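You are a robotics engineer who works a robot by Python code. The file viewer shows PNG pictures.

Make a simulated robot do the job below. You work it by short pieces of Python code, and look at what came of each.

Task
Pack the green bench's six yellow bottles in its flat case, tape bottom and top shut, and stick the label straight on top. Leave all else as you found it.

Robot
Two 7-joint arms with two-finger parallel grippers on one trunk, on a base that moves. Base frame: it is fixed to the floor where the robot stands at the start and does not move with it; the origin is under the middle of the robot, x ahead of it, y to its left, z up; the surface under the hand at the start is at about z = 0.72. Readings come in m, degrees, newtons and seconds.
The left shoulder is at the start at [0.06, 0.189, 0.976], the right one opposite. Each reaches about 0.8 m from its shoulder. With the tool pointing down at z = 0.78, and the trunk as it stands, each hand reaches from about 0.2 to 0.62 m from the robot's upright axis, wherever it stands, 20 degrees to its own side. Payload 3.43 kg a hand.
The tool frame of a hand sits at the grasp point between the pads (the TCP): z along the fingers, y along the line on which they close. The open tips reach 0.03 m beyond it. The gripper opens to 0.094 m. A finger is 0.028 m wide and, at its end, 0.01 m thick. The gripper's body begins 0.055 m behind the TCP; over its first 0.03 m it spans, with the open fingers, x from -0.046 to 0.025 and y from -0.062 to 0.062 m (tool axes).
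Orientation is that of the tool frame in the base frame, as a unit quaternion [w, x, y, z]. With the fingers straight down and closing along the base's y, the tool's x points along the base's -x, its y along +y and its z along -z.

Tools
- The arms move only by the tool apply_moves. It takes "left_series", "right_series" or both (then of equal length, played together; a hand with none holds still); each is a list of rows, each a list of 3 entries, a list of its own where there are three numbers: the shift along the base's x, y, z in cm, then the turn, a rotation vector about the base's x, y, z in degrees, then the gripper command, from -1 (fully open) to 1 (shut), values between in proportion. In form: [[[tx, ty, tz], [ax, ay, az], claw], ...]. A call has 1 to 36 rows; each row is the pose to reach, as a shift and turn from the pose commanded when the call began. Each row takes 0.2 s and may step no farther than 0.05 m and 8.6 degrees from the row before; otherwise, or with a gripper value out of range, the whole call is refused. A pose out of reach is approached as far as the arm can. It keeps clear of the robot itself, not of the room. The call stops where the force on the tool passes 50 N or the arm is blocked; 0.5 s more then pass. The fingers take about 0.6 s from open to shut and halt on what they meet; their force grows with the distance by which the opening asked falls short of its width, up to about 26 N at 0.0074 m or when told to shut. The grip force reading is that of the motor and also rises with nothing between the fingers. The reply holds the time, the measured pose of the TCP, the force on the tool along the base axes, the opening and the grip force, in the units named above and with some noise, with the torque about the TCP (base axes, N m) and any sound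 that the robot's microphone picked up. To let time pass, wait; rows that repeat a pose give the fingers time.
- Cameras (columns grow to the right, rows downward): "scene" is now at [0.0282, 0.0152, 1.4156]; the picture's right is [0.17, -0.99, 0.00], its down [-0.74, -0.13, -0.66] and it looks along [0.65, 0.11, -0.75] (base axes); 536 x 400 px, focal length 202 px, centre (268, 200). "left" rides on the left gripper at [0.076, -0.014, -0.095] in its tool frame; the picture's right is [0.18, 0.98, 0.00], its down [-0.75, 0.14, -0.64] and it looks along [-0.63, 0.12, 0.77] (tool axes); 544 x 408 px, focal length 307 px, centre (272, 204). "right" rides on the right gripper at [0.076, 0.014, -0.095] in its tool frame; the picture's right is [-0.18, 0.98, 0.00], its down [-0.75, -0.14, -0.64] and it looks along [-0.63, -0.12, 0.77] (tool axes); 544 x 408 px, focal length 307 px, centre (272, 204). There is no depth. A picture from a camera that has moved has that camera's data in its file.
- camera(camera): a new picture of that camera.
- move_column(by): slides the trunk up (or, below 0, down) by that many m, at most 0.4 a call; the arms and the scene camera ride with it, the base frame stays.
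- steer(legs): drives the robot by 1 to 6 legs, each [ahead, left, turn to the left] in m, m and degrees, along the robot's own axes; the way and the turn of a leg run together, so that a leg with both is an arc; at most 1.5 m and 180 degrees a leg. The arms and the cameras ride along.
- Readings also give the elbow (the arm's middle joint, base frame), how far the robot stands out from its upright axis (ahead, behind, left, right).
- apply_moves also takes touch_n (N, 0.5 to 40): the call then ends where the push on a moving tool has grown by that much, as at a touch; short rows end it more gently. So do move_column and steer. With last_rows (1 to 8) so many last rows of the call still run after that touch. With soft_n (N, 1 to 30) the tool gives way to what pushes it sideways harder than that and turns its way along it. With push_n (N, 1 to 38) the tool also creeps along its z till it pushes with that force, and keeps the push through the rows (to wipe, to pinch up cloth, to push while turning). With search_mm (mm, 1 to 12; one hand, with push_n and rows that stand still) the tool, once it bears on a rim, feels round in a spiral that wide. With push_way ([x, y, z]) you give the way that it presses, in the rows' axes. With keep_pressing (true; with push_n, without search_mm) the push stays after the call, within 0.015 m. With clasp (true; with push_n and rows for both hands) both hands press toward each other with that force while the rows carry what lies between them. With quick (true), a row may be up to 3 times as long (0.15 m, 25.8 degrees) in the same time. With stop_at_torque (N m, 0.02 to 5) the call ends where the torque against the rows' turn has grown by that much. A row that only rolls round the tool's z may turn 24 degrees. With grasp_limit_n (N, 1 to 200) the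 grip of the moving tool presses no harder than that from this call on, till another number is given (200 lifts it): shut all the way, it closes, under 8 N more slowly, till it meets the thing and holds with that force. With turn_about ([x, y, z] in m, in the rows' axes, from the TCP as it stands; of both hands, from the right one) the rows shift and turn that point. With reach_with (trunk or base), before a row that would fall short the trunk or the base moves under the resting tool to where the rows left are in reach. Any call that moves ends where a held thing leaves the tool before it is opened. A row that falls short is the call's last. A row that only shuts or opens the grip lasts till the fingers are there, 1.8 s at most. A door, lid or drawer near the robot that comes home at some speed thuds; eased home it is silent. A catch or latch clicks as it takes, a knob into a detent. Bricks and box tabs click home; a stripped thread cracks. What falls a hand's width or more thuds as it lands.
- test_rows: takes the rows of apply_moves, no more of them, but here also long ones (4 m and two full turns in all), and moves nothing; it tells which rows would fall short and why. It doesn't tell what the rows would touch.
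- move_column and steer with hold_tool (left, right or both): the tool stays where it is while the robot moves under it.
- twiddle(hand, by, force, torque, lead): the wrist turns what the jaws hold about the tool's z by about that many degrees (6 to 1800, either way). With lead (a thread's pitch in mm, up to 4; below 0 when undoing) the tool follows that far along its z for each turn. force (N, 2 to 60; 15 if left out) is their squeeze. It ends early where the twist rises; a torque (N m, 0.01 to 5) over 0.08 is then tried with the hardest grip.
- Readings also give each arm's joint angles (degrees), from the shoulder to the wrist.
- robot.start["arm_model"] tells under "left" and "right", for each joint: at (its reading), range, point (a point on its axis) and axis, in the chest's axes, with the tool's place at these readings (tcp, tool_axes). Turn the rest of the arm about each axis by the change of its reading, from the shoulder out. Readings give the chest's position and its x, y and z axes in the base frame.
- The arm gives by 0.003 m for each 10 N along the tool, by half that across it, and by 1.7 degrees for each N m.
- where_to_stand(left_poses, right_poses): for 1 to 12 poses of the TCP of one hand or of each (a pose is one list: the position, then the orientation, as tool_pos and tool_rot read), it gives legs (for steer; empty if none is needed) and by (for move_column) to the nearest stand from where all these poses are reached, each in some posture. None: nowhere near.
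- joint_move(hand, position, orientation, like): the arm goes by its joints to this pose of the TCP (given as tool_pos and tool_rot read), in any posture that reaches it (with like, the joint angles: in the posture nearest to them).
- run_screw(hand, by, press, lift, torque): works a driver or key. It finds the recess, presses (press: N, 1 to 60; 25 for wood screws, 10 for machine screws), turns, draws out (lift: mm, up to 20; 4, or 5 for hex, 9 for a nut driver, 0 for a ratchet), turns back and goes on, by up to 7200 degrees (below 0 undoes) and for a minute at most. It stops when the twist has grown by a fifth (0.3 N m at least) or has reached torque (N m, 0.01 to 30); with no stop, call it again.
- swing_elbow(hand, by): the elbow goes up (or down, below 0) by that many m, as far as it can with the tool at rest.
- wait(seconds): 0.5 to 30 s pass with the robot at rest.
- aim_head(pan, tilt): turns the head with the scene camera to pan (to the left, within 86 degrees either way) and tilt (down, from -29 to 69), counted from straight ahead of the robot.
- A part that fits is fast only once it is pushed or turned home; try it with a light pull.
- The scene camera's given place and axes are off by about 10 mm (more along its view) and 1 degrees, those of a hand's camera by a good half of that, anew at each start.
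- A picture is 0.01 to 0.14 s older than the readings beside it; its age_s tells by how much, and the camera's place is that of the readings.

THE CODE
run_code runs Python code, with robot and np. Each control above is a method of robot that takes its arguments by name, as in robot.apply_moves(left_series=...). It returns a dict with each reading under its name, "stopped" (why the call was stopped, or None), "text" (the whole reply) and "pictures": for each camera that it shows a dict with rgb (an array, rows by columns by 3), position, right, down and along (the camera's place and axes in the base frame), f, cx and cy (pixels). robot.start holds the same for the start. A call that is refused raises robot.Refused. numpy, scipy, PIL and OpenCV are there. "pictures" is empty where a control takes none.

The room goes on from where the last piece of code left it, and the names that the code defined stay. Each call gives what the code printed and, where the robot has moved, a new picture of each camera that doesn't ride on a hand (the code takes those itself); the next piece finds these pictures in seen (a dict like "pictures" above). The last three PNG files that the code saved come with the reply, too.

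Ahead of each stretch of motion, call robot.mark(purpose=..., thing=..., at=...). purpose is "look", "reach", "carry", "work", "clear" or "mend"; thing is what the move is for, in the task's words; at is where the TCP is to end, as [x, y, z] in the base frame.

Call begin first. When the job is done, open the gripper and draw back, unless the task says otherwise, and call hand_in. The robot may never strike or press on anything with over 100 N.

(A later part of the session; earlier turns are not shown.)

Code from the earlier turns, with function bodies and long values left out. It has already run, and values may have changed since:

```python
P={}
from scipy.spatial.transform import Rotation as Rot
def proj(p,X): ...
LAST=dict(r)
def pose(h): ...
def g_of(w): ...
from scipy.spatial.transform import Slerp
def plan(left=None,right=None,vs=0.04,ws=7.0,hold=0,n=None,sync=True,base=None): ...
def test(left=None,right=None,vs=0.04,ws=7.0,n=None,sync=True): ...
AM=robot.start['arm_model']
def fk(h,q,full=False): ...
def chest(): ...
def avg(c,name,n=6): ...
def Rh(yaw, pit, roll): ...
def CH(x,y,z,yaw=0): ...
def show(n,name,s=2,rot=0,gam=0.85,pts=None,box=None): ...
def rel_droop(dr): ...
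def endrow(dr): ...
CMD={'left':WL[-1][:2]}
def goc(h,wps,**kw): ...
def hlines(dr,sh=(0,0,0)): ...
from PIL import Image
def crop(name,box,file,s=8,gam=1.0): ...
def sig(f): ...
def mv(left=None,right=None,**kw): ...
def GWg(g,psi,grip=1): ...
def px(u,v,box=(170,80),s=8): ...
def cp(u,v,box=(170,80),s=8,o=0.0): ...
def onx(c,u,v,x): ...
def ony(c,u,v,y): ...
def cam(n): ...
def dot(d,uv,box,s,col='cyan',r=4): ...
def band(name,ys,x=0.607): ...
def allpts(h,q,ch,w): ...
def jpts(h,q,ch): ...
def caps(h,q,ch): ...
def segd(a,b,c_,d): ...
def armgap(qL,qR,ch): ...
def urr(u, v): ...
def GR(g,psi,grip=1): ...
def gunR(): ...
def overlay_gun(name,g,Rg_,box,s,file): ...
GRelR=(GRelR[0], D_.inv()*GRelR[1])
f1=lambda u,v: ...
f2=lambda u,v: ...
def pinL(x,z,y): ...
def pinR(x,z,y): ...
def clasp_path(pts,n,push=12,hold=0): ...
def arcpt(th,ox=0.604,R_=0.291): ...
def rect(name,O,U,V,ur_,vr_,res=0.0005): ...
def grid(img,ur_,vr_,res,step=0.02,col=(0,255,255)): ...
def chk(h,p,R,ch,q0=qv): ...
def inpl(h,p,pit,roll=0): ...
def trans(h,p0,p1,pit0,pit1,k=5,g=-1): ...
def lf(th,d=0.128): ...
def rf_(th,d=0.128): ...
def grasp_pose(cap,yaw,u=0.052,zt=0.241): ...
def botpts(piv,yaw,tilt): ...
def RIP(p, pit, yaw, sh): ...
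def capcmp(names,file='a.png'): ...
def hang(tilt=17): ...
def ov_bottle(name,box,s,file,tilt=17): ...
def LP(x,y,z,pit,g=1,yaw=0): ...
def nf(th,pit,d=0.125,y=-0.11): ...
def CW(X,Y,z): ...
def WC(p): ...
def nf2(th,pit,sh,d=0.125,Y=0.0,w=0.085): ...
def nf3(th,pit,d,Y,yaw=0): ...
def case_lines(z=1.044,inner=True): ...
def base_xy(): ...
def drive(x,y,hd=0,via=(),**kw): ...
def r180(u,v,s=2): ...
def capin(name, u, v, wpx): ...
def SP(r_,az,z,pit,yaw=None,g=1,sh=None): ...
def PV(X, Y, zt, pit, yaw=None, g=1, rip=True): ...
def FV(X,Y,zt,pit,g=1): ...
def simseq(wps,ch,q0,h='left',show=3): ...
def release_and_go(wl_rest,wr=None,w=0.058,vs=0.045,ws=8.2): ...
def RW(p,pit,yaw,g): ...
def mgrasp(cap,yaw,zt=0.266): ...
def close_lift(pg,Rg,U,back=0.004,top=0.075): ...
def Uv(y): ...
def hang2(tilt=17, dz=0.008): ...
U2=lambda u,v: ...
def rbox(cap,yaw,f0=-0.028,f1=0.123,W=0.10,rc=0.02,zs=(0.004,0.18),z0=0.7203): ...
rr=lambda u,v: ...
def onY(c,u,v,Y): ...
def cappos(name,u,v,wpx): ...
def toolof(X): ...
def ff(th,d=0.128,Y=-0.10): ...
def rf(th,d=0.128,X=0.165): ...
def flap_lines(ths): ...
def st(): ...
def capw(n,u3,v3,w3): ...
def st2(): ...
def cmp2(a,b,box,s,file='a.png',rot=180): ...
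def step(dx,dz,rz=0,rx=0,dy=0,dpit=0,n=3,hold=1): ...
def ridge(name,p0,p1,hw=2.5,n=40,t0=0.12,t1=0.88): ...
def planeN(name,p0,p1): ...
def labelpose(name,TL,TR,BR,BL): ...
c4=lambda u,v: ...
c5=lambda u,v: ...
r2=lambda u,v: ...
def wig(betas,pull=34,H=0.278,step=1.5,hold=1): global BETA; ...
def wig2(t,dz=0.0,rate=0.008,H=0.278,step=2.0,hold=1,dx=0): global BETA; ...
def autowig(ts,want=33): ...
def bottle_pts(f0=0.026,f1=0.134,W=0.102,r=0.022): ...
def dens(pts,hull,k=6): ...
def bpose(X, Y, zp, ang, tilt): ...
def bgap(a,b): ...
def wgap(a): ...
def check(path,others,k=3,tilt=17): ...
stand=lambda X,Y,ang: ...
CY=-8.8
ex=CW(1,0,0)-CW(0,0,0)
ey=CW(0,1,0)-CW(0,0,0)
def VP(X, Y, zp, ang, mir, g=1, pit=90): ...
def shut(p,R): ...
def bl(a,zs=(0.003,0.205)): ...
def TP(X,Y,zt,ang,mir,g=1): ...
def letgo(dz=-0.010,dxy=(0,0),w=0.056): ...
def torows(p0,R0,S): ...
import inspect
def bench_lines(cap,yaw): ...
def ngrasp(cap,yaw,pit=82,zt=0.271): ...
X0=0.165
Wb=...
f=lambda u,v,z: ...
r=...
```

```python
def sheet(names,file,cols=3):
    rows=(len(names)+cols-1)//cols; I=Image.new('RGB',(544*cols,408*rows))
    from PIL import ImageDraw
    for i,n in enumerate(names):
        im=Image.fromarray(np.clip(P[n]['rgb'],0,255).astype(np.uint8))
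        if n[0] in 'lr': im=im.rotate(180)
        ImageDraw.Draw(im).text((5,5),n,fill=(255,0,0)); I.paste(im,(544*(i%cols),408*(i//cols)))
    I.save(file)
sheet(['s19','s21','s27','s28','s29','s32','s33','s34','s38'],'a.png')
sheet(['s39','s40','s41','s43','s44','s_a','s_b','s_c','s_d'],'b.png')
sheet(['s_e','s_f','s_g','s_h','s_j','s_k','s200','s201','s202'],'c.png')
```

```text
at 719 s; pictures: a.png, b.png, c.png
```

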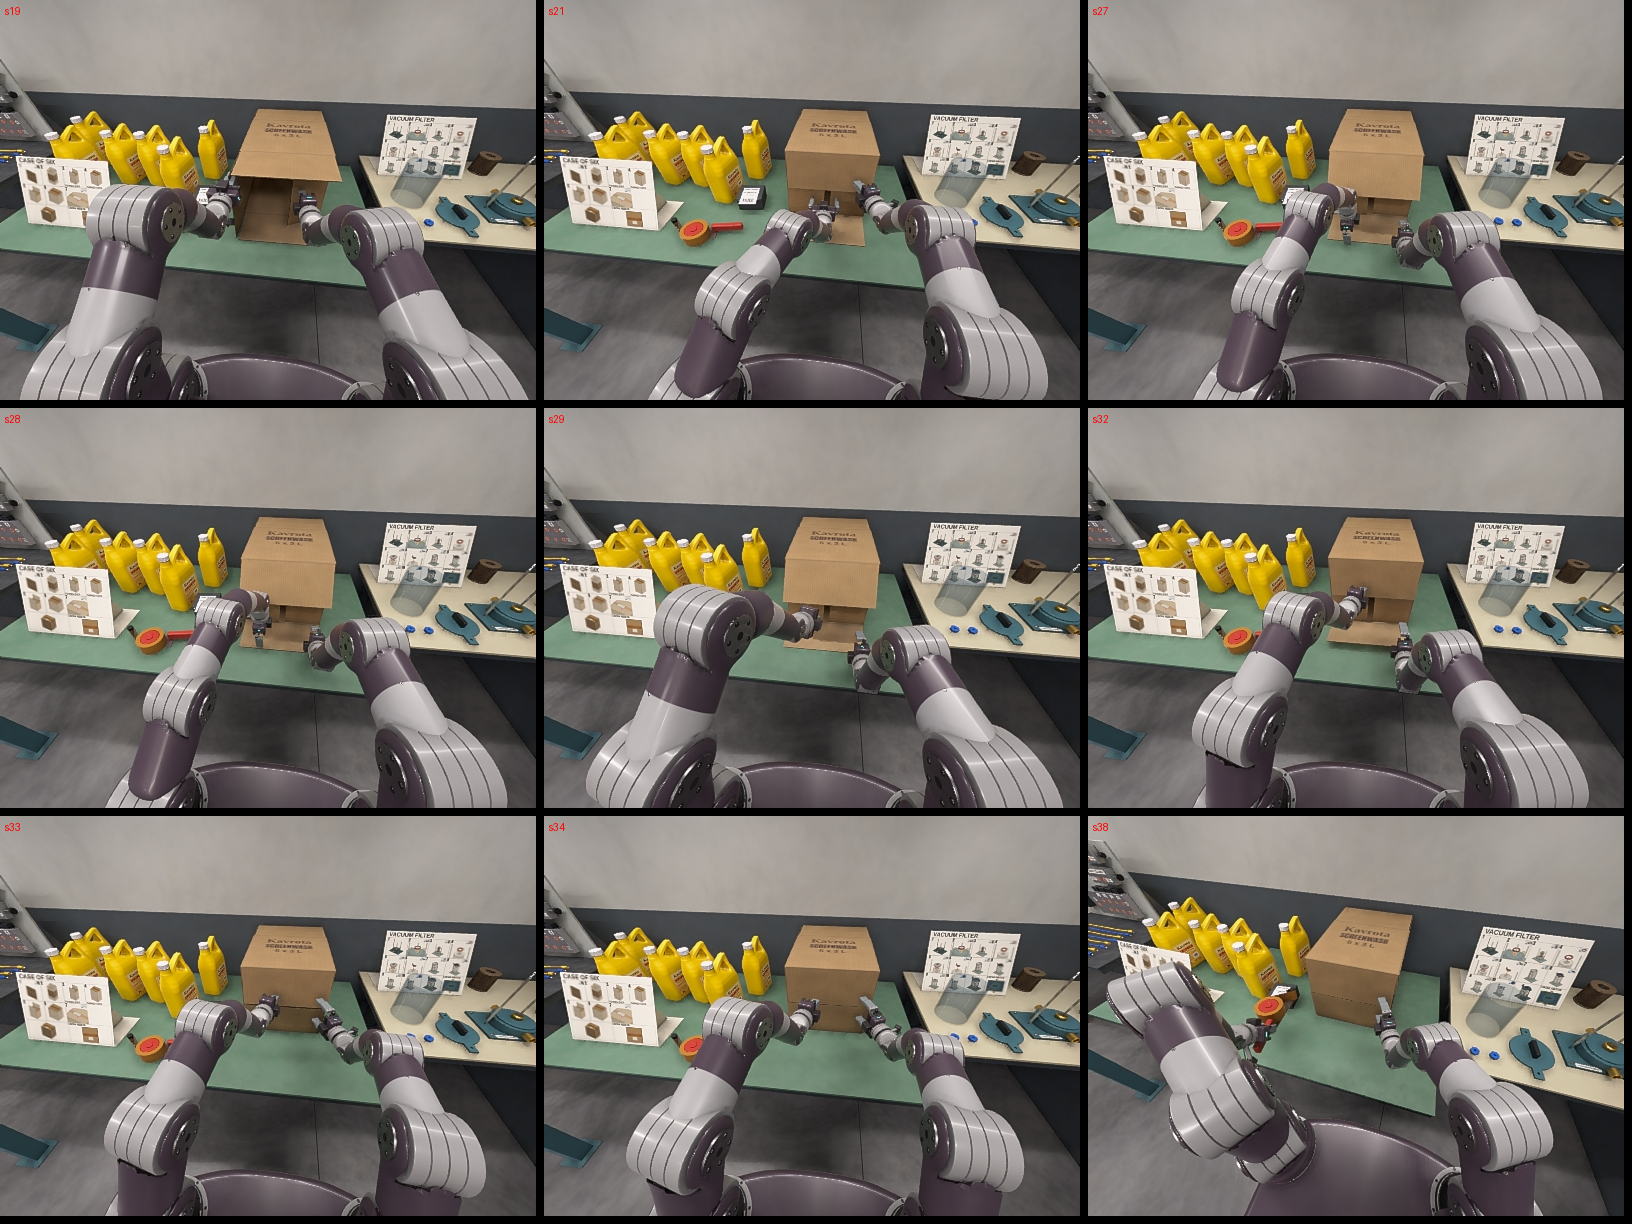

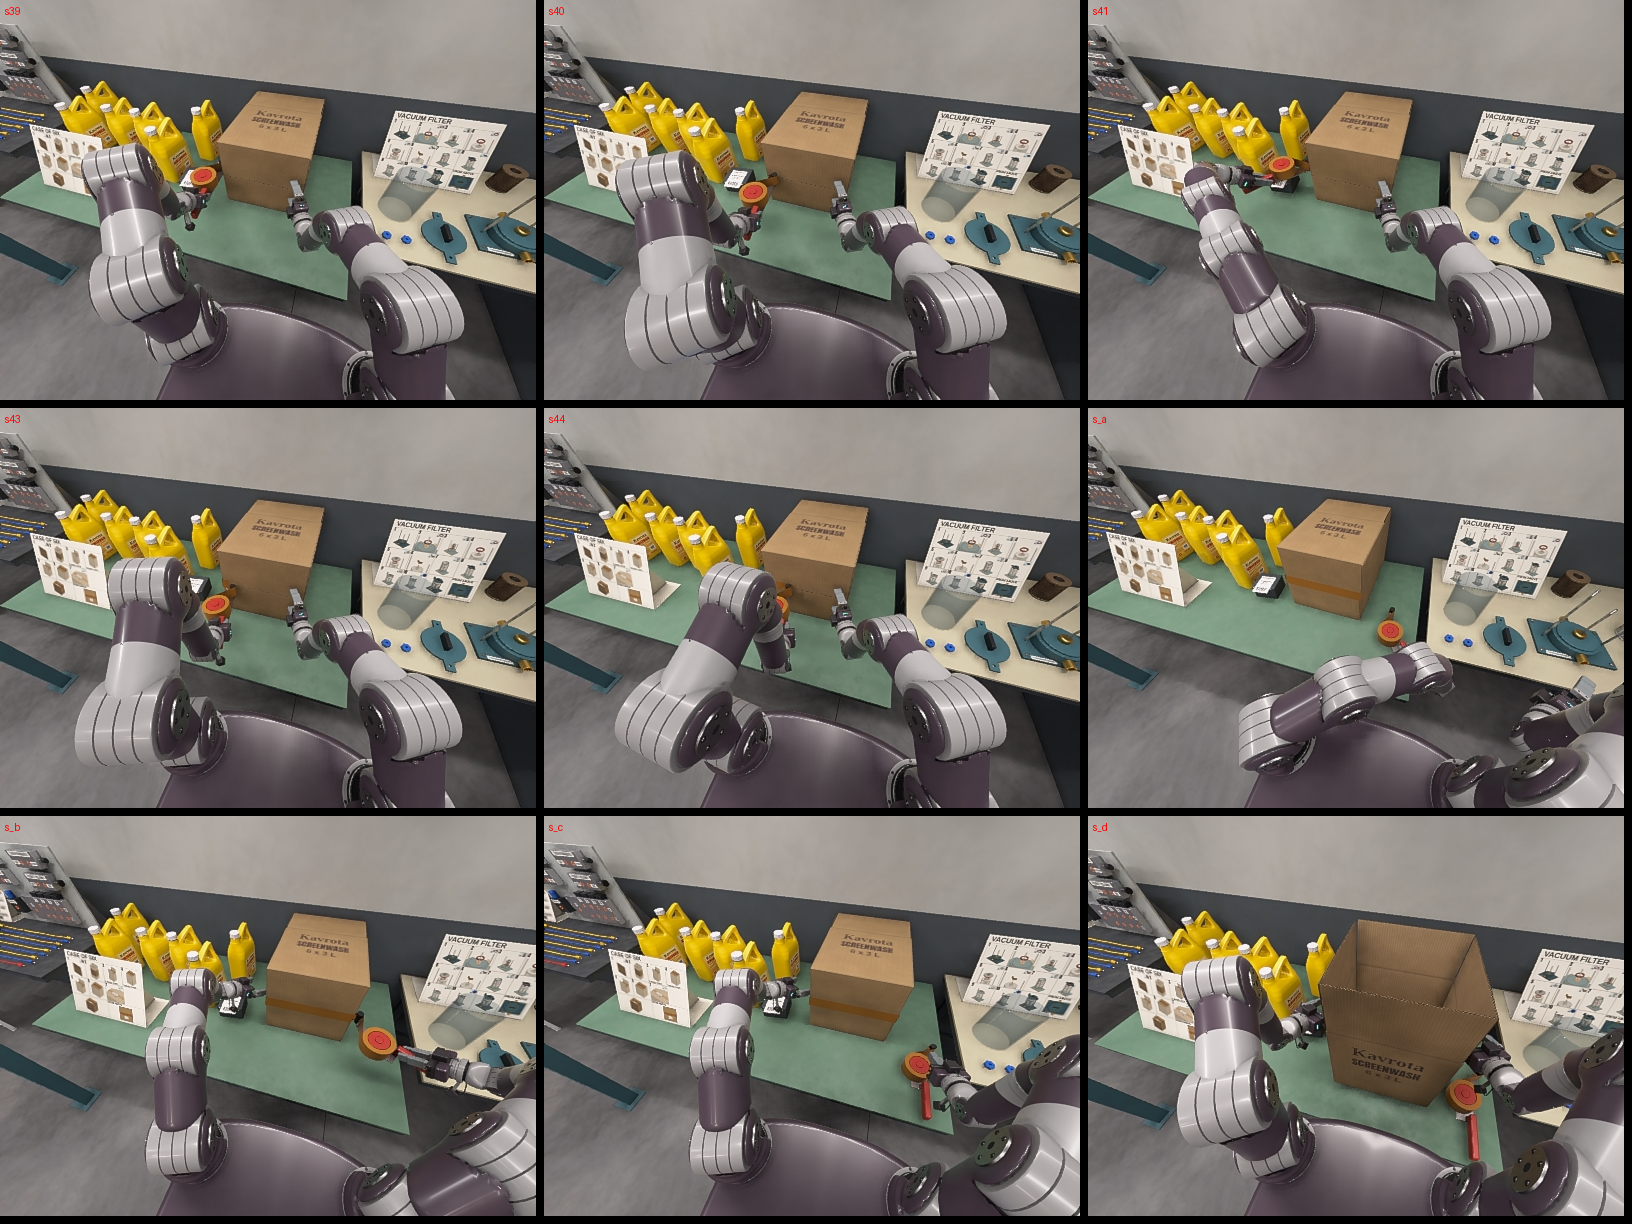

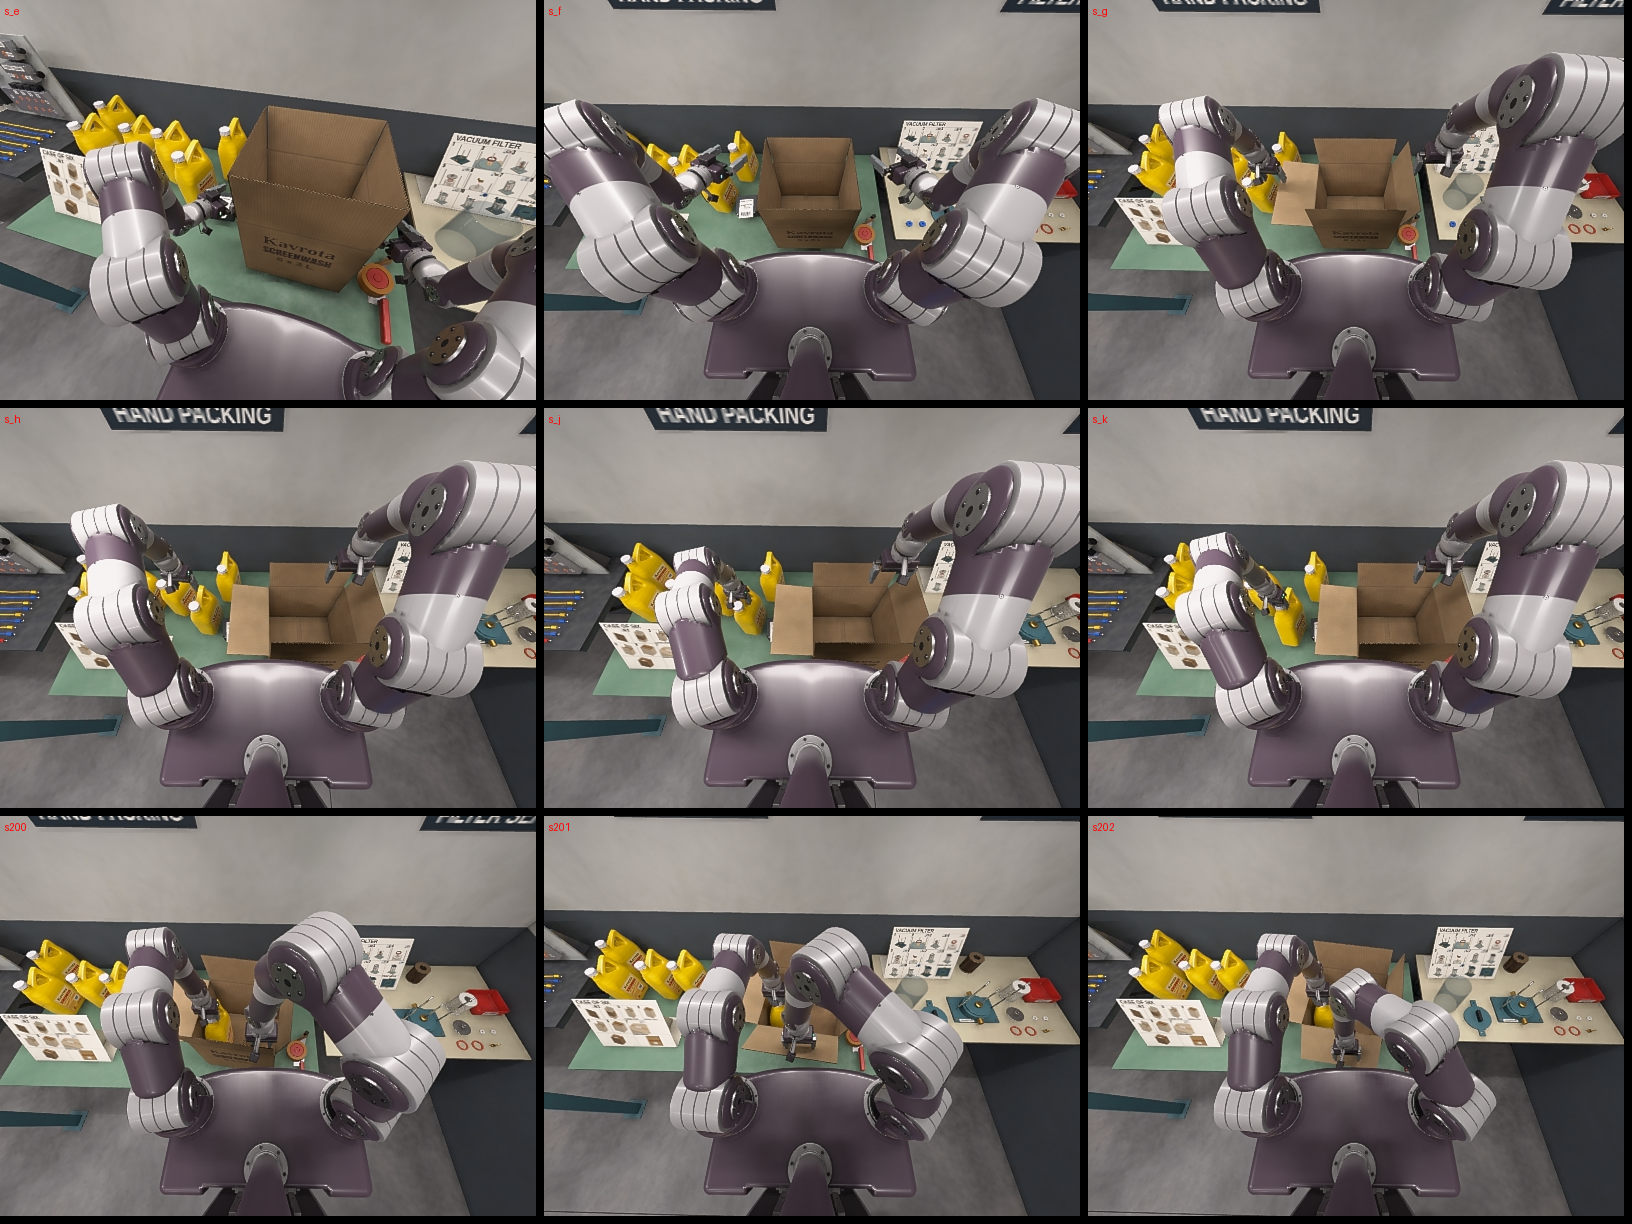

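```python
import time
ez=np.array([0,0,1.]); XS=0.166
def gunR_top(psi):
    s,c_=np.sin(np.radians(psi)),np.cos(np.radians(psi)); a=-s*ey-c_*ez; zg=-ex; return Rot.from_matrix(np.c_[a,np.cross(zg,a),zg])
REL={'A':(np.array([-0.205,0.0335,0.011]),Rh(0,29,0)),'B':(np.array([-0.2,0.0335,0.011]),Rh(0,44,180))}
def GT(Y,z,psi,rel,X=XS,g=1):
    Rg=gunR_top(psi); return (CW(X,Y,z)+Rg.apply(rel[0]),Rg*rel[1],g)
def GF(g0,psi,rel,g=1):
    Rg=Rot.from_euler('z',psi,degrees=True); return (np.array(g0)+Rg.apply(rel[0]),Rg*rel[1],g)
TAPE=[(-0.1885,0.985,-55),(-0.1885,1.044,-48),(-0.17,1.063,-25),(-0.08,1.063,-10),(0.02,1.063,5),(0.1,1.063,25),(0.18,1.063,48),(0.1925,1.04,70),(0.1925,0.985,70)]
def ikc(h,p,R,q,ch,iters=40,k=0.3):
    # IK with a pull away from the joint ends
    c,A=ch; pt=A.T@(np.array(p)-c); Rt=A.T@R.as_matrix(); q=np.array(q,float); lo,hi=np.array(AM[h]['range']).T; lo=lo+1;hi=hi-1
    for it in range(iters):
        t,Rc,pts,axs=fk(h,q,True); e=np.r_[pt-t,0.25*Rot.from_matrix(Rt@Rc.T).as_rotvec()]
        J=np.vstack([np.cross(axs,t-pts).T,0.25*axs.T]); free=np.ones(7,bool)
        gq=(np.clip(lo+20-q,0,None)-np.clip(q-hi+20,0,None))*k*(it<iters-6)
        if np.linalg.norm(e)<3e-4 and (it>5 or not gq.any()): break
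        for _ in range(3):
            Jf=J*free; Ji=Jf.T@np.linalg.inv(Jf@Jf.T+2e-4*np.eye(6)); dq=np.degrees(Ji@e)+((np.eye(7)-Ji@Jf)@gq)*free
            bad=((q<=lo+1e-6)&(dq<0))|((q>=hi-1e-6)&(dq>0))
            if not bad.any(): break
            free&=~bad
        dq*=min(1,12/max(abs(dq).max(),1e-9)); q=np.clip(q+dq,lo,hi)
    return q,np.linalg.norm(e)
def follow(h,W,q,ch,sub=3):
    out=[]; q,e=ikc(h,W[0][0],W[0][1],q,ch,iters=80); out.append((q,e))
    if e>0.003: return out
    for a,b in zip(W[:-1],W[1:]):
        sl=Slerp([0,1],Rot.concatenate([a[1],b[1]])); em=0
        for s in np.linspace(0,1,sub+1)[1:]:
            q,e=ikc(h,a[0]*(1-s)+b[0]*s,sl(s),q,ch,iters=20); em=max(em,e)
        out.append((q,em))
        if em>0.003: break
    return out
t0=time.time()
seeds=[[0,40,30,90,0,0,-90],[0,40,30,90,0,0,90],[0,40,30,90,90,-40,0],[0,40,30,90,-90,-40,0],[30,40,60,90,-90,40,150],[30,40,60,90,90,40,-150]]
for k in 'AB':
  W=[GT(*w,REL[k]) for w in TAPE]
  for bx in (0.05,0.15):
    for by in (0.05,0.18,0.3):
      for cz in (1.3,1.42):
        best=max((follow('right',W,s,CH(bx,by,cz)) for s in seeds),key=lambda o:len(o)-(o[-1][1]>0.003))
        print(k,bx,by,cz,len(best)-(best[-1][1]>0.003),best[0][0].round(),best[-1][0].round())
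print(time.time()-t0)
```

```text
A 0.05 0.05 1.3 4 [  54.   58.   14.   81. -114.  -68.  -79.] [ -13.   27.  -17.  125. -163.  -12.    0.]
A 0.05 0.05 1.42 5 [  54.   78.   15.   64. -112.  -67.  -83.] [ -44.   65.  -18.   83.  -46.   54. -106.]
A 0.05 0.18 1.3 4 [  61.   86.   -6.   45. -125.  -86.  -58.] [   2.   24.  -17.  128. -163.  -12.  -13.]
A 0.05 0.18 1.42 0 [  61.  109.  -10.   25. -125.  -86.  -57.] [  61.  109.  -10.   25. -125.  -86.  -57.]
A 0.05 0.3 1.3 0 [  67.  107.  -16.   11. -127.  -98.  -42.] [  67.  107.  -16.   11. -127.  -98.  -42.]
A 0.05 0.3 1.42 0 [  67.  108.  -11.   23. -128.  -85.  -55.] [  67.  108.  -11.   23. -128.  -85.  -55.]
A 0.15 0.05 1.3 4 [  65.   50.   21.   91. -120.  -68.  -90.] [ -17.   14.  -16.  144. -163.   -7.    3.]
A 0.15 0.05 1.42 5 [  65.   61.   42.   59. -120.  -68.  -91.] [-53.  54. -12.  98. -47.  54. -93.]
A 0.15 0.18 1.3 4 [  71.   73.    3.   62. -130.  -84.  -72.] [   2.    9.  -17.  146. -163.   -8.  -14.]
A 0.15 0.18 1.42 6 [  71.   96.   -0.   41. -130.  -85.  -72.] [-52.  65. -17.  98. -54.  54. -97.]
A 0.15 0.3 1.3 0 [  75.  105.  -15.   14. -131. -106.  -49.] [  75.  105.  -15.   14. -131. -106.  -49.]
A 0.15 0.3 1.42 0 [  75.  104.   -9.   28. -134.  -90.  -63.] [  75.  104.   -9.   28. -134.  -90.  -63.]
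B 0.05 0.05 1.3 5 [ 55.  50.  28.  84. -94. -66.  84.] [-46.  50. -18.  93. -60.  54.  79.]
B 0.05 0.05 1.42 6 [ 55.  71.  28.  66. -93. -65.  79.] [ -57.   92.   -9.   27.  123.  -85. -123.]
B 0.05 0.18 1.3 6 [  63.   72.    8.   60. -109.  -74.  105.] [-45.  58. -16.  89. -69.  54.  71.]
B 0.05 0.18 1.42 7 [  63.   97.    3.   38. -110.  -75.  107.] [ -54.  115.  -16.   12.  112.  -94. -139.]
B 0.05 0.3 1.3 0 [ 64.  76.  -5.  67.  72.  54. -72.] [ 64.  76.  -5.  67.  72.  54. -72.]
B 0.05 0.3 1.42 0 [ 64.  99. -17.  57.  72.  54. -75.] [ 64.  99. -17.  57.  72.  54. -75.]
B 0.15 0.05 1.3 6 [  68.   43.   34.   93. -104.  -68.   75.] [ -65.   84.  -10.   25.  123. -102. -129.]
B 0.15 0.05 1.42 6 [  68.   65.   35.   74. -102.  -67.   69.] [ -65.   97.  -11.   22.  125.  -96. -122.]
B 0.15 0.18 1.3 7 [  74.   64.   15.   70. -116.  -77.   95.] [ -62.  103.  -14.   16.  112. -108. -143.]
B 0.15 0.18 1.42 7 [  74.   86.   13.   51. -115.  -76.   94.] [ -62.  106.   -9.   26.  117.  -99. -127.]
B 0.15 0.3 1.3 0 [ 72.  78. -22.  89.  68.  54. -82.] [ 72.  78. -22.  89.  68.  54. -82.]
B 0.15 0.3 1.42 0 [ 73.  95. -21.  74.  68.  54. -85.] [ 73.  95. -21.  74.  68.  54. -85.]
13.008528232574463
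at 719 s; pictures: none, as the robot has not moved
```

```python
avg('scene','s297',3)
show('s297','a.png',s=4,box=(190,130,400,300),pts=flap_lines([('left',73),('far',33),('right',38),('near',83)])+case_lines(inner=False))
show('s279','b.png',s=4,box=(330,140,536,360),pts=flap_lines([('left',73),('far',33),('right',38),('near',83)])+case_lines(inner=False))
FL={'left':dict(H=(0,0.179,1.043),o=(0,1,0),ax=0,rng=(0.003,0.328)),'right':dict(H=(0,-0.175,1.043),o=(0,-1,0),ax=0,rng=(0.003,0.328)),
    'near':dict(H=(0.002,0,1.047),o=(-1,0,0),ax=1,rng=(-0.174,0.178)),'far':dict(H=(0.33,0,1.047),o=(1,0,0),ax=1,rng=(-0.174,0.178))}
RC=Rot.from_euler('z',CY,degrees=True)
def fingers(w):
    return np.array([[x,s*(w/2+t*np.interp(z,[-0.055,0,0.03],[0.022,0.017,0.01])),z] for z in np.arange(0.03,-0.056,-0.002) for x in (-0.013,0.013) for s in (-1,1) for t in (0,1)])
def fold(nm,th,d,s,R,w=0.0,gap=0.0):
    f=FL[nm]; o=np.array(f['o'],float); a=np.radians(th); u=o*np.sin(a)+ez*np.cos(a); n=-o*np.cos(a)+ez*np.sin(a)
    H=np.array(f['H'],float); H[f['ax']]=s; Rc=RC.inv()*R; tcp=H+u*d-Rc.apply([0,0,0.03]); Q=tcp+Rc.apply(fingers(w))
    m=((Q-H)@u<=0.162)&(Q[:,f['ax']]>=f['rng'][0])&(Q[:,f['ax']]<=f['rng'][1])
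    tcp=tcp-n*(((Q[m]-H)@n).max()+0.002+gap)
    return (CW(*tcp),R,g_of(w))
def tipat(X,Y,z,R,w):
    # lowest finger point at height z, the middle between the tips at X,Y
    p=CW(X,Y,z)-R.apply([0,0,0.03]); p[2]+=z-(p+R.apply(fingers(w)))[:,2].min(); return (p,R,g_of(w))
def lean(R,fwd=0,side=0): return RC*Rot.from_euler('y',-fwd,degrees=True)*Rot.from_euler('x',side,degrees=True)*RC.inv()*R
```

```text
at 719 s; pictures: a.png, b.png
```

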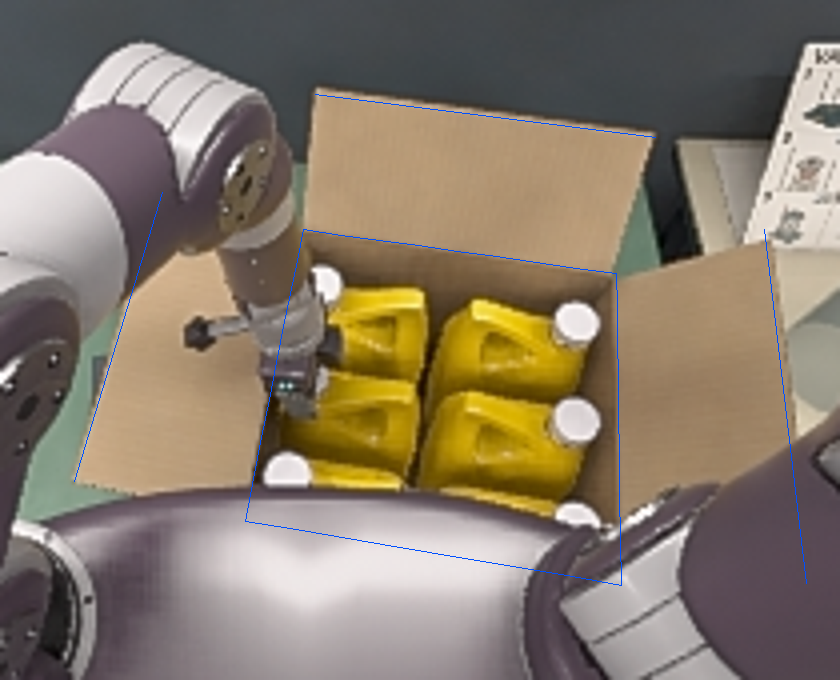

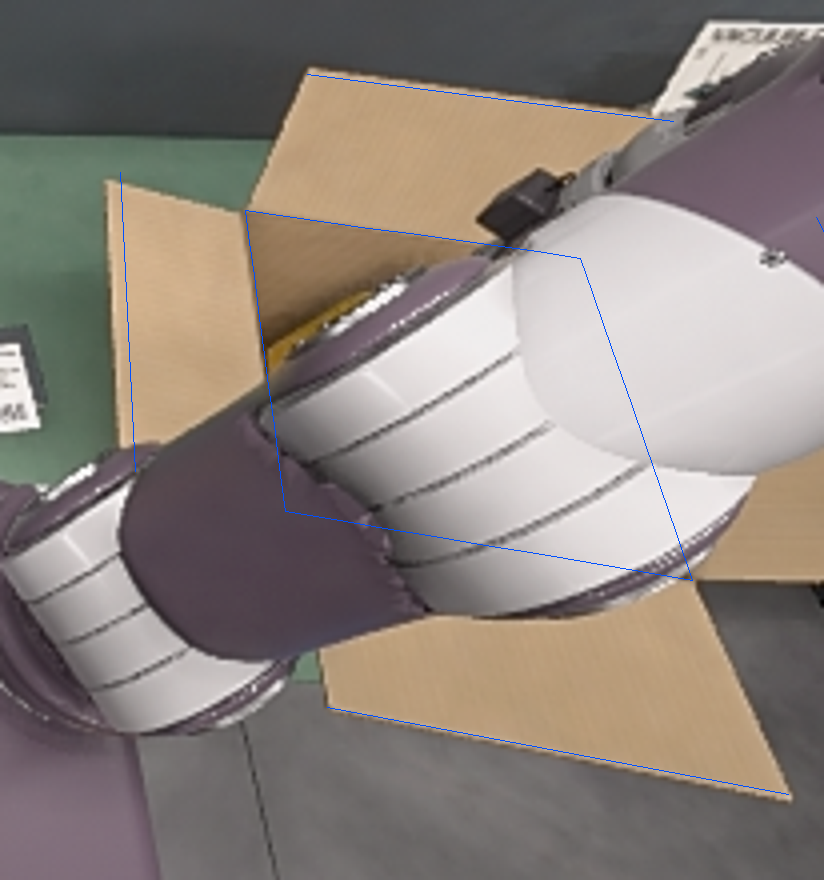

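```python
from scipy.optimize import minimize_scalar
def corner(nm,th,end):
    f=FL[nm]; a=np.radians(th); H=np.array(f['H'],float); H[f['ax']]=f['rng'][end]; return CW(*(H+0.162*(np.array(f['o'])*np.sin(a)+ez*np.cos(a))))
obs={'left':[('s279',1,330+105/4,140+180/4),('s292',1,200+113/4,120+241/4),('s292',0,200+34/4,120+522/4)],'right':[('s297',1,190+772/4,130+241/4),('s278',1,200+668/4,120+283/4)],
     'far':[('s297',1,190+316/4,130+88/4),('s297',0,190+656/4,130+132/4),('s279',1,330+308/4,140+68/4)],'near':[('s279',1,330+328/4,140+708/4),('s279',0,330+793/4,140+799/4)]}
for nm,O in obs.items():
    f=lambda th:[proj(cam(n),corner(nm,th,e))-[u,v] for n,e,u,v in O]
    r_=minimize_scalar(lambda th:np.sum(np.square(f(th))),bounds=(0,120),method='bounded'); print(nm,round(r_.x,1),np.round(f(r_.x),1).tolist())
```

```text
left 80.8 [[0.5, 0.1], [1.9, 0.1], [0.1, 0.8]]
right 46.7 [[0.7, -0.5], [0.7, -0.6]]
far 33.8 [[-0.3, 0.1], [0.5, -0.0], [-0.5, 0.3]]
near 83.2 [[-0.5, -1.0], [0.1, -1.7]]
at 719 s; pictures: none, as the robot has not moved
```

```python
def ip(a,b,s): return a+(b-a)*s
LM=[tipat(0.11,0.385,1.06,Rh(-98.8,45,0),0.0)]
for th,yaw,pit in [(89,-98.8,45),(70,-95,48),(48,-86,53),(24,-73,58),(0,-60,62),(-25,-46,65),(-50,-33,67),(-70,-25,68)]:
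    LM.append(fold('left',th,0.128 if th>0 else 0.122,ip(0.11,0.085,(89-th)/159),Rh(yaw,pit,0)))
RH=Rh(-25,68,0)
LM+=[tipat(0.085,0.004,1.088,RH,0.094),tipat(0.085,0.002,1.043,RH,0.094)]
RRm=Rh(CY+90,75,0)
RM=[tipat(0.22,-0.335,1.165,RRm,0.0)]+[fold('right',th,d,0.22,RRm) for th,d in [(56,0.128),(35,0.128),(10,0.125),(-15,0.12),(-40,0.115),(-65,0.105),(-90,0.095)]]
R0=Rh(CY+90,80,0)
RF=[tipat(0.25,-0.10,1.12,lean(R0,8),0),tipat(0.38,-0.10,1.215,lean(R0,18),0),tipat(0.455,-0.10,1.205,lean(R0,22),0)]+[fold('far',th,d,-0.10,lean(R0,l)) for th,d,l in [(43,0.135,20),(24,0.13,18),(0,0.125,14),(-25,0.12,10),(-50,0.112,6),(-72,0.105,3),(-90,0.098,0)]]
RN=lambda p,y=-98.8: Rh(y,p,0)
LN=[tipat(0.06,0.04,1.09,Rh(-35,65,0),0.07),tipat(-0.06,0.19,1.10,RN(48,-75),0.02),tipat(-0.115,0.215,1.05,RN(40,-85),0),tipat(-0.122,0.205,1.005,RN(38,-85),0)]
LN+=[fold('near',th,0.122,0.14,RN(p,y)) for th,p,y in [(90,38,-85),(68,39,-85),(45,41,-85),(20,43,-85),(-5,46,-85),(-30,49,-85),(-55,52,-85),(-73,55,-85)]]
RHM=RN(55,-85)
LN+=[tipat(0.165,0.135,1.088,RHM,0.094),tipat(0.166,0.13,1.049,RHM,0.094)]
def showq(h,W,q,ch,lab=''):
    o=follow(h,W,q,ch); print(lab,h,len(o),'/',len(W))
    for w,(q_,e) in zip(W,o): print('  ',WC(w[0]).round(3),q_.round(),'%.3f'%e if e>0.001 else '')
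    return o
ch=CH(0.17,0.08,1.42)
oL=showq('left',LM+LN,LAST['left_joint angles'],ch); oR=showq('right',RM+RF,LAST['right_joint angles'],ch)
```

```text
left 1 / 25
   [0.11  0.406 1.09 ] [  37.   75.   -7.   94.   36.   54. -166.] 0.029
 right 18 / 18
   [ 0.22  -0.343  1.197] [  42.   47.    5.   94.   18.   44. -137.] 
   [ 0.22  -0.316  1.103] [  39.   57.    9.   91.   25.   32. -142.] 
   [ 0.22  -0.279  1.161] [  34.   47.    8.  100.   25.   34. -137.] 
   [ 0.22  -0.219  1.192] [  26.   40.    8.  107.   27.   32. -131.] 
   [ 0.22  -0.165  1.191] [  18.   38.   10.  109.   32.   29. -128.] 
   [ 0.22  -0.116  1.166] [  11.   41.   12.  108.   39.   24. -128.] 
   [ 0.22  -0.089  1.12 ] [   7.   47.   16.  103.   49.   20. -135.] 
   [ 0.22  -0.088  1.077] [   6.   52.   20.   97.   56.   18. -142.] 
   [ 0.246 -0.105  1.153] [   6.   42.   14.  107.   48.   13. -134.] 
   [ 0.371 -0.105  1.248] [   7.   48.   -5.   94.   22.   26. -108.] 
   [ 0.444 -0.105  1.238] [   7.   60.   -6.   74.   18.   31. -104.] 
   [ 0.476 -0.105  1.114] [   7.   84.   -6.   48.   17.   35. -102.] 
   [ 0.426 -0.105  1.17 ] [   7.   64.   -0.   71.   20.   28. -106.] 
   [ 0.353 -0.105  1.201] [   7.   49.    5.   90.   24.   24. -110.] 
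   [ 0.285 -0.105  1.19 ] [   7.   41.   10.  102.   31.   19. -117.] 
   [ 0.248 -0.105  1.157] [   6.   41.   15.  105.   37.   16. -123.] 
   [ 0.231 -0.105  1.116] [   6.   45.   18.  102.   42.   15. -128.] 
   [ 0.232 -0.105  1.081] [   6.   53.   17.   97.   38.   16. -125.]
at 719 s; pictures: none, as the robot has not moved
```

```python
def mkLM(y0,p0):
    W=[tipat(0.02,0.375,1.05,Rh(y0,p0,0),0.0),tipat(0.02,0.365,1.015,Rh(y0,p0,0),0.0)]
    for th,s in [(89,0),(70,0.05),(48,0.18),(24,0.35),(0,0.55),(-25,0.72),(-50,0.88),(-70,1)]:
        W.append(fold('left',th,0.13 if th>0 else 0.122,ip(0.05,0.085,s),Rh(ip(y0,-25,s),ip(p0,68,s),0)))
    return W+[tipat(0.085,0.004,1.088,RH,0.094),tipat(0.085,0.002,1.043,RH,0.094)]
def mkLN(y,p0,y1,p1):
    W=[tipat(0.06,0.04,1.09,Rh(-35,65,0),0.07),tipat(-0.06,0.19,1.10,Rh(y,55,0),0.02),tipat(-0.135,0.215,1.06,Rh(y,p0,0),0),tipat(-0.14,0.205,1.005,Rh(y,p0,0),0)]
    for th in (90,68,45,20,-5,-30,-55,-73):
        s=(90-th)/163; W.append(fold('near',th,0.122,0.14,Rh(ip(y,y1,s),ip(p0,p1,s),0)))
    R=Rh(y1,p1,0); return W+[tipat(0.165,0.135,1.088,R,0.094),tipat(0.166,0.13,1.049,R,0.094)]
LM=mkLM(-50,47); LN=mkLN(-65,45,-70,60)
oL=showq('left',LM+LN,LAST['left_joint angles'],ch)
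```

```text
left 3 / 26
   [0.005 0.388 1.081] [  59.   23.   83.   64.   62.   47. -167.] 
   [0.005 0.378 1.046] [  58.   30.   84.   59.   66.   45. -171.] 
   [0.035 0.324 0.997] [  46.   38.   94.   43.   77.   44. -171.] 0.007
at 719 s; pictures: none, as the robot has not moved
```

```python
def RZ(yz,p,yaw): return Rh(yz,p,0)*Rot.from_euler('z',-(yaw-yz),degrees=True)
RH=Rh(-38,90,0)
LM=[tipat(0.165,0.385,1.085,RZ(-70,54,-60),0.0),tipat(0.165,0.372,1.025,RZ(-70,50,-55),0.0)]
for th,s in [(89,0),(70,0.05),(48,0.18),(24,0.35),(0,0.55),(-25,0.72),(-50,0.88),(-70,1)]:
    LM.append(fold('left',th,0.13 if th>0 else 0.122,ip(0.175,0.10,s),RZ(-70,ip(50,90,s),ip(-55,-38,s))))
LM+=[tipat(0.097,0.004,1.088,RH,0.094),tipat(0.095,0.002,1.043,RH,0.094)]
RRm=Rh(CY+80,76,0)
RM=[tipat(0.23,-0.345,1.14,RRm,0.0)]+[fold('right',th,d,0.23,RRm) for th,d in [(60,0.13),(38,0.128),(12,0.125),(-15,0.12),(-40,0.11),(-65,0.09),(-90,0.07)]]
R0=Rh(CY+85,78,0)
RF=[tipat(0.26,-0.125,1.12,lean(R0,4),0),tipat(0.375,-0.125,1.215,lean(R0,12),0),tipat(0.455,-0.125,1.205,lean(R0,15),0)]+[fold('far',th,d,-0.125,lean(R0,l)) for th,d,l in [(43,0.135,14),(24,0.13,12),(0,0.125,9),(-25,0.12,6),(-50,0.112,3),(-72,0.105,0),(-90,0.098,0)]]
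ch1=chest()
oL=showq('left',[pose('left')+(0,)]+LM,LAST['left_joint angles'],ch1); oR=showq('right',RM+RF,LAST['right_joint angles'],ch1)
print([np.round(armgap(oL[-1][0],q,ch1),3).tolist() for q,e in oR])
```

```text
left 11 / 13
   [0.165 0.144 1.03 ] [ -29.   36.   62.   74.   50.   10. -120.] 
   [0.157 0.4   1.118] [  35.   21.   70.   73.   57.   43. -146.] 
   [0.156 0.389 1.058] [  35.   36.   68.   66.   64.   43. -151.] 
   [0.166 0.327 0.991] [  25.   47.   76.   52.   79.   41. -157.] 
   [0.162 0.335 1.062] [  26.   29.   76.   69.   76.   39. -153.] 
   [0.154 0.313 1.129] [  20.   10.   72.   88.   76.   34. -145.] 
   [0.142 0.265 1.179] [   6.   -1.   63.  106.   80.   26. -132.] 
   [0.129 0.204 1.194] [ -14.    2.   51.  117.   89.   15. -119.] 
   [0.118 0.146 1.189] [ -32.   14.   35.  122.   92.    7. -102.] 
   [0.108 0.095 1.16 ] [-45.  39.   7. 130.  92.   2. -87.] 
   [0.1   0.067 1.121] [-51.  57. -12. 133.  55.   1. -42.] 0.007
 right 18 / 18
   [ 0.229 -0.352  1.172] [  55.   48.    7.   96.   18.   39. -141.] 
   [ 0.229 -0.323  1.087] [  52.   57.   12.   93.   25.   28. -147.] 
   [ 0.229 -0.288  1.152] [  48.   44.   12.  104.   25.   29. -143.] 
   [ 0.229 -0.225  1.191] [  40.   34.   13.  114.   29.   27. -139.] 
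   [ 0.229 -0.165  1.192] [  31.   30.   15.  119.   38.   23. -138.] 
   [ 0.229 -0.12   1.163] [  23.   31.   23.  117.   53.   17. -146.] 
   [ 0.229 -0.103  1.115] [  20.   30.   40.  104.   65.   15. -156.] 
   [ 0.229 -0.112  1.077] [  22.   30.   54.   90.   62.   16. -155.] 
   [ 0.257 -0.131  1.153] [  23.   26.   37.  102.   45.   18. -143.] 
   [ 0.368 -0.131  1.249] [  20.   30.   18.   95.   30.   30. -123.] 
   [ 0.447 -0.131  1.239] [  19.   43.   12.   79.   26.   35. -117.] 
   [ 0.476 -0.131  1.117] [  18.   64.   12.   63.   28.   31. -119.] 
   [ 0.423 -0.131  1.174] [  19.   47.   17.   79.   30.   29. -122.] 
   [ 0.353 -0.131  1.201] [  21.   34.   22.   94.   32.   27. -126.] 
   [ 0.288 -0.131  1.191] [  22.   26.   28.  104.   37.   22. -134.] 
   [ 0.25  -0.131  1.157] [  24.   26.   35.  105.   44.   18. -142.] 
   [ 0.232 -0.131  1.116] [  24.   30.   40.  101.   47.   16. -146.] 
   [ 0.231 -0.131  1.081] [  24.   33.   46.   93.   53.   15. -152.] 
[[0.118, 2.0, 0.0], [0.118, 2.0, 0.0], [0.112, 2.0, 0.0], [0.102, 2.0, 0.0], [0.093, 2.0, 0.0], [0.083, 2.0, 0.0], [0.08, 2.0, 0.0], [0.082, 2.0, 1.0], [0.087, 2.0, 0.0], [0.08, 2.0, 0.0], [0.069, 2.0, 0.0], [0.064, 2.0, 0.0], [0.067, 2.0, 0.0], [0.078, 2.0, 0.0], [0.085, 2.0, 0.0], [0.087, 2.0, 0.0], [0.084, 2.0, 0.0], [0.083, 2.0, 0.0]]
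at 719 s; pictures: none, as the robot has not moved
```

```python
p,R=pose('left'); CMD.clear()
L0=[(p+[0,0,0.06],R,g_of(0.056)),(p+[0,0.03,0.105],R,g_of(0.045)),tipat(0.165,0.31,1.115,RZ(-80,65,-75),0.01)]
t=test(left=L0+LM); t=test(right=RM+RF)
def mkLN(yz,p0,y0,yz1,p1,y1):
    W=[tipat(-0.08,0.215,1.10,RZ(yz,p0+8,y0),0.0),tipat(-0.125,0.215,1.06,RZ(yz,p0,y0),0),tipat(-0.125,0.205,1.005,RZ(yz,p0,y0),0)]
    for th in (90,68,45,20,-5,-30,-55,-73):
        s=(90-th)/163; W.append(fold('near',th,0.122,0.142,RZ(ip(yz,yz1,s),ip(p0,p1,s),ip(y0,y1,s))))
    R=RZ(yz1,p1,y1); return W+[tipat(0.165,0.135,1.088,R,0.094),tipat(0.166,0.13,1.049,R,0.094)]
LN=mkLN(-85,50,-55,-75,66,-75)
G1=np.array([0.598,-0.346,0.749]); relB=REL['B']
def mid(a,b,s): return (a[0]*(1-s)+b[0]*s,Slerp([0,1],Rot.concatenate([a[1],b[1]]))(s),a[2])
for ch in (CH(0.04,0.04,1.42),CH(0.04,0.04,1.33)):
    oL=showq('left',LN,[30,30,50,90,60,40,-140],ch)
    a=GT(-0.25,1.0,-55,relB); b=GF(G1+[0,0,0.12],0,relB)
    WG=[GT(*w,relB) for w in TAPE[4::-1]]+[a,mid(a,b,0.33),mid(a,b,0.66),b,GF(G1,0,relB)]
    o=follow('right',WG[4:],[55,71,28,66,-93,-65,79],ch)
    for w,(q_,e) in zip(WG[4:],o): print('  R',w[0].round(3),q_.round(),'%.3f'%e if e>0.001 else '')
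```

```text
28 rows: left hand would fall short: row 24, 25, 26, 27 (row 24: the arm can't take that pose from this posture; short by 0.007 m and 1.0 degrees; another posture of the arm reaches the last pose; with reach_with the robot looks for a place from which the rows are in reach)
36 rows: every row is in reach
 left 13 / 13
   [-0.084  0.23   1.134] [  30.   23.   52.   99.   57.   35. -141.] 
   [-0.13   0.234  1.093] [  41.   32.   57.   93.   56.   39. -153.] 
   [-0.13   0.224  1.038] [  40.   40.   65.   80.   60.   37. -156.] 
   [-0.125  0.161  0.989] [  28.   43.   80.   64.   76.   38. -162.] 
   [-0.138  0.16   1.061] [  29.   21.   84.   82.   76.   36. -165.] 
   [-0.122  0.159  1.124] [  25.    5.   79.   96.   73.   36. -158.] 
   [-0.074  0.158  1.176] [  17.    2.   65.  102.   68.   36. -145.] 
   [-0.009  0.156  1.196] [  10.    9.   55.   97.   62.   35. -133.] 
   [0.048 0.155 1.185] [   6.   20.   48.   88.   57.   34. -126.] 
   [0.092 0.154 1.151] [   3.   32.   44.   78.   53.   33. -122.] 
   [0.111 0.153 1.118] [   1.   40.   42.   72.   51.   31. -121.] 
   [0.16  0.146 1.121] [  -1.   49.   32.   64.   43.   35. -110.] 
   [0.161 0.141 1.082] [  -1.   56.   33.   60.   45.   33. -112.] 
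  R [ 0.5   -0.368  1.072] [ 53.  71.  29.  67. -91. -65.  79.] 
  R [ 0.49  -0.429  1.087] [  59.   75.   22.   60. -100.  -68.   89.] 
  R [ 0.46  -0.391  1.019] [ 59.  79.  29.  69. -77. -66. 105.] 
  R [ 0.429 -0.352  0.95 ] [ 55.  86.  32.  73. -55. -65. 129.] 
  R [ 0.398 -0.312  0.88 ] [ 47.  95.  28.  75. -38. -59. 165.] 
  R [ 0.398 -0.312  0.76 ] [ 46. 138. -12.  61. -40. -51. 171.] 0.011
 left 13 / 13
   [-0.084  0.23   1.134] [  30.   10.   42.  111.   46.   41. -127.] 
   [-0.13   0.234  1.093] [  41.   20.   45.  111.   50.   43. -145.] 
   [-0.13   0.224  1.038] [  40.   29.   50.  105.   58.   38. -154.] 
   [-0.125  0.161  0.989] [  28.   25.   73.   89.   75.   38. -161.] 
   [-0.138  0.16   1.061] [  29.    2.   74.  104.   68.   38. -154.] 
   [-0.122  0.159  1.124] [  25.   -1.   54.  120.   65.   38. -148.] 
   [-0.074  0.158  1.176] [  17.    2.   35.  125.   59.   39. -134.] 
   [-0.009  0.156  1.196] [  10.   10.   25.  117.   53.   40. -122.] 
   [0.048 0.155 1.185] [   6.   20.   20.  108.   49.   39. -116.] 
   [0.092 0.154 1.151] [   3.   31.   18.   99.   46.   36. -114.] 
   [0.111 0.153 1.118] [   1.   38.   18.   94.   46.   34. -115.] 
   [0.16  0.146 1.121] [  -1.   46.   11.   84.   39.   39. -105.] 
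   [0.161 0.141 1.082] [  -1.   51.   12.   82.   42.   35. -109.] 
  R [ 0.5   -0.368  1.072] [ 53.  54.  31.  80. -92. -65.  82.] 
  R [ 0.49  -0.429  1.087] [  58.   58.   24.   73. -101.  -68.   91.] 
  R [ 0.46  -0.391  1.019] [ 59.  60.  32.  84. -77. -65. 105.] 
  R [ 0.429 -0.352  0.95 ] [ 55.  66.  37.  90. -54. -66. 127.] 
  R [ 0.398 -0.312  0.88 ] [ 47.  75.  35.  92. -37. -62. 162.] 
  R [ 0.398 -0.312  0.76 ] [ 47. 104.  22.  70. -39. -58. 166.]
at 719 s; pictures: scene
```

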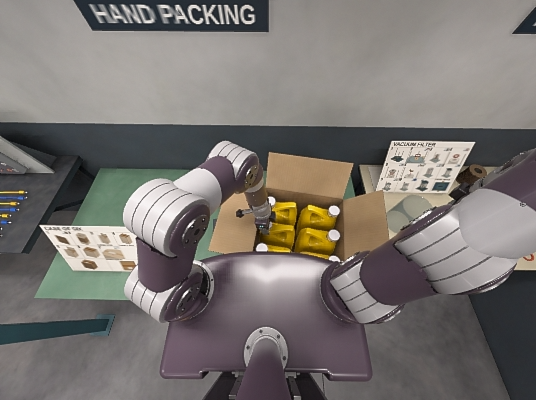

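```python
def mkLM(yaw1,p1,X1,yz1=-45):
    RH=Rh(yaw1,p1,0)
    W=[tipat(0.165,0.385,1.085,RZ(-70,54,-60),0.0),tipat(0.165,0.372,1.025,RZ(-70,50,-55),0.0)]
    for th,s in [(89,0),(70,0.05),(48,0.2),(24,0.42),(0,0.65),(-25,0.84),(-50,0.95),(-70,1)]:
        W.append(fold('left',th,0.13 if th>0 else 0.122,ip(0.175,X1+0.005,s),RZ(ip(-70,yaw1,s**2),ip(50,p1,s),ip(-55,yaw1,s))))
    return W+[tipat(X1+0.002,0.004,1.088,RH,0.094),tipat(X1,0.002,1.043,RH,0.094)]
for a in [(-38,94,0.095),(-38,97,0.09),(-42,100,0.085),(-38,80,0.11)]:
    print(a); t=test(left=L0+mkLM(*a),vs=0.03)
```

```text
(-38, 94, 0.095)
36 rows: left hand would fall short: row 28, 34 (row 28: joint 4 at its end (1 is at the shoulder); short by 0.015 m and 2.0 degrees; another posture of the arm reaches the last pose; with reach_with the robot looks for a place from which the rows are in reach)
(-38, 97, 0.09)
36 rows: left hand would fall short: row 35 (row 35: the arm would meet the robot's body; short by 0.022 m and 0.0 degrees; another posture of the arm reaches the last pose; with reach_with the robot looks for a place from which the rows are in reach)
(-42, 100, 0.085)
36 rows: every row is in reach
(-38, 80, 0.11)
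36 rows: every row is in reach
at 719 s; pictures: scene
```

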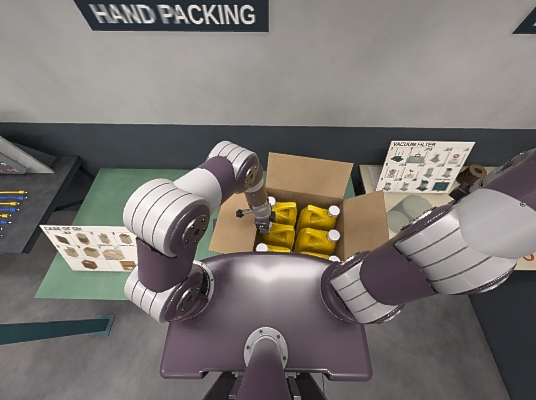

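```python
def off(W,B):
    d=np.r_[base_xy()[:2]-np.array(B[:2]),chest()[0][2]-B[2]]; return [(w[0]+d,w[1],w[2]) for w in W]
def tst(h,W,B,lab=''):
    rows=plan(**{h:off(W,B)},vs=0.04,ws=7,n=36); r=robot.test_rows(**rows); print(lab,B,r['text'][:230]); return 'every row' in r['text']
def mkRF(l0):
    R0=Rh(CY+85,80,0)
    return [tipat(0.26,-0.125,1.12,lean(R0,l0*0.5),0),tipat(0.375,-0.125,1.215,lean(R0,l0*0.9),0),tipat(0.45,-0.125,1.195,lean(R0,l0),0)]+[fold('far',th,d,-0.125,lean(R0,l0*l)) for th,d,l in [(41,0.15,1),(24,0.142,0.9),(0,0.13,0.75),(-25,0.12,0.55),(-50,0.112,0.4),(-72,0.105,0.25),(-90,0.098,0.15)]]
LM=mkLM(-30,86,0.10)
LT=[tipat(0.06,0.04,1.09,Rh(-35,80,0),0.07)]
for B,l0 in [((0.10,0.06,1.40),33),((0.07,0.06,1.38),38),((0.07,0.06,1.42),38)]:
    tst('left',LM+LT+LN,B,'L'); tst('right',RM+mkRF(l0),B,'R')
    a=GF(G1+[-0.03,0,0.14],0,relB,-1); b=mkRF(l0)[-1]
    WP=[b,(CW(0.12,-0.24,1.14),Rh(20,80,0),-1),(np.array([0.40,-0.32,1.05]),RZ(0,65,-80),-1),(np.array([0.37,-0.315,0.95]),RZ(0,50,-150),-1),a,GF(G1,0,relB,-1)]
    tst('right',WP,B,'pick')
```

```text
L (0.1, 0.06, 1.4) left hand would fall short: row 27, 28, 29, 30 (row 27: joint 3, 7 at its end (1 is at the shoulder); short by 0.012 m and 1.0 degrees; another posture of the arm reaches the last pose; with reach_with the robot looks for a place 
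R (0.1, 0.06, 1.4) every row is in reach
pick (0.1, 0.06, 1.4) every row is in reach
L (0.07, 0.06, 1.38) left hand would fall short: row 8, 9 (row 8: joint 6 at its end (1 is at the shoulder); short by 0.009 m and 1.0 degrees; another posture of the arm reaches the last pose; with reach_with the robot looks for a place from which the
R (0.07, 0.06, 1.38) every row is in reach
pick (0.07, 0.06, 1.38) every row is in reach
L (0.07, 0.06, 1.42) left hand would fall short: row 9 (row 9: joint 3, 6 at its end (1 is at the shoulder); short by 0.039 m and 4.0 degrees; another posture of the arm reaches the last pose; with reach_with the robot looks for a place from which the
R (0.07, 0.06, 1.42) right hand would fall short: row 26, 27 (row 26: the arm is stretched; short by 0.004 m and 0.0 degrees; another posture of the arm reaches the last pose; with reach_with the robot looks for a place from which the rows are in reac
pick (0.07, 0.06, 1.42) every row is in reach
at 719 s; pictures: scene
```

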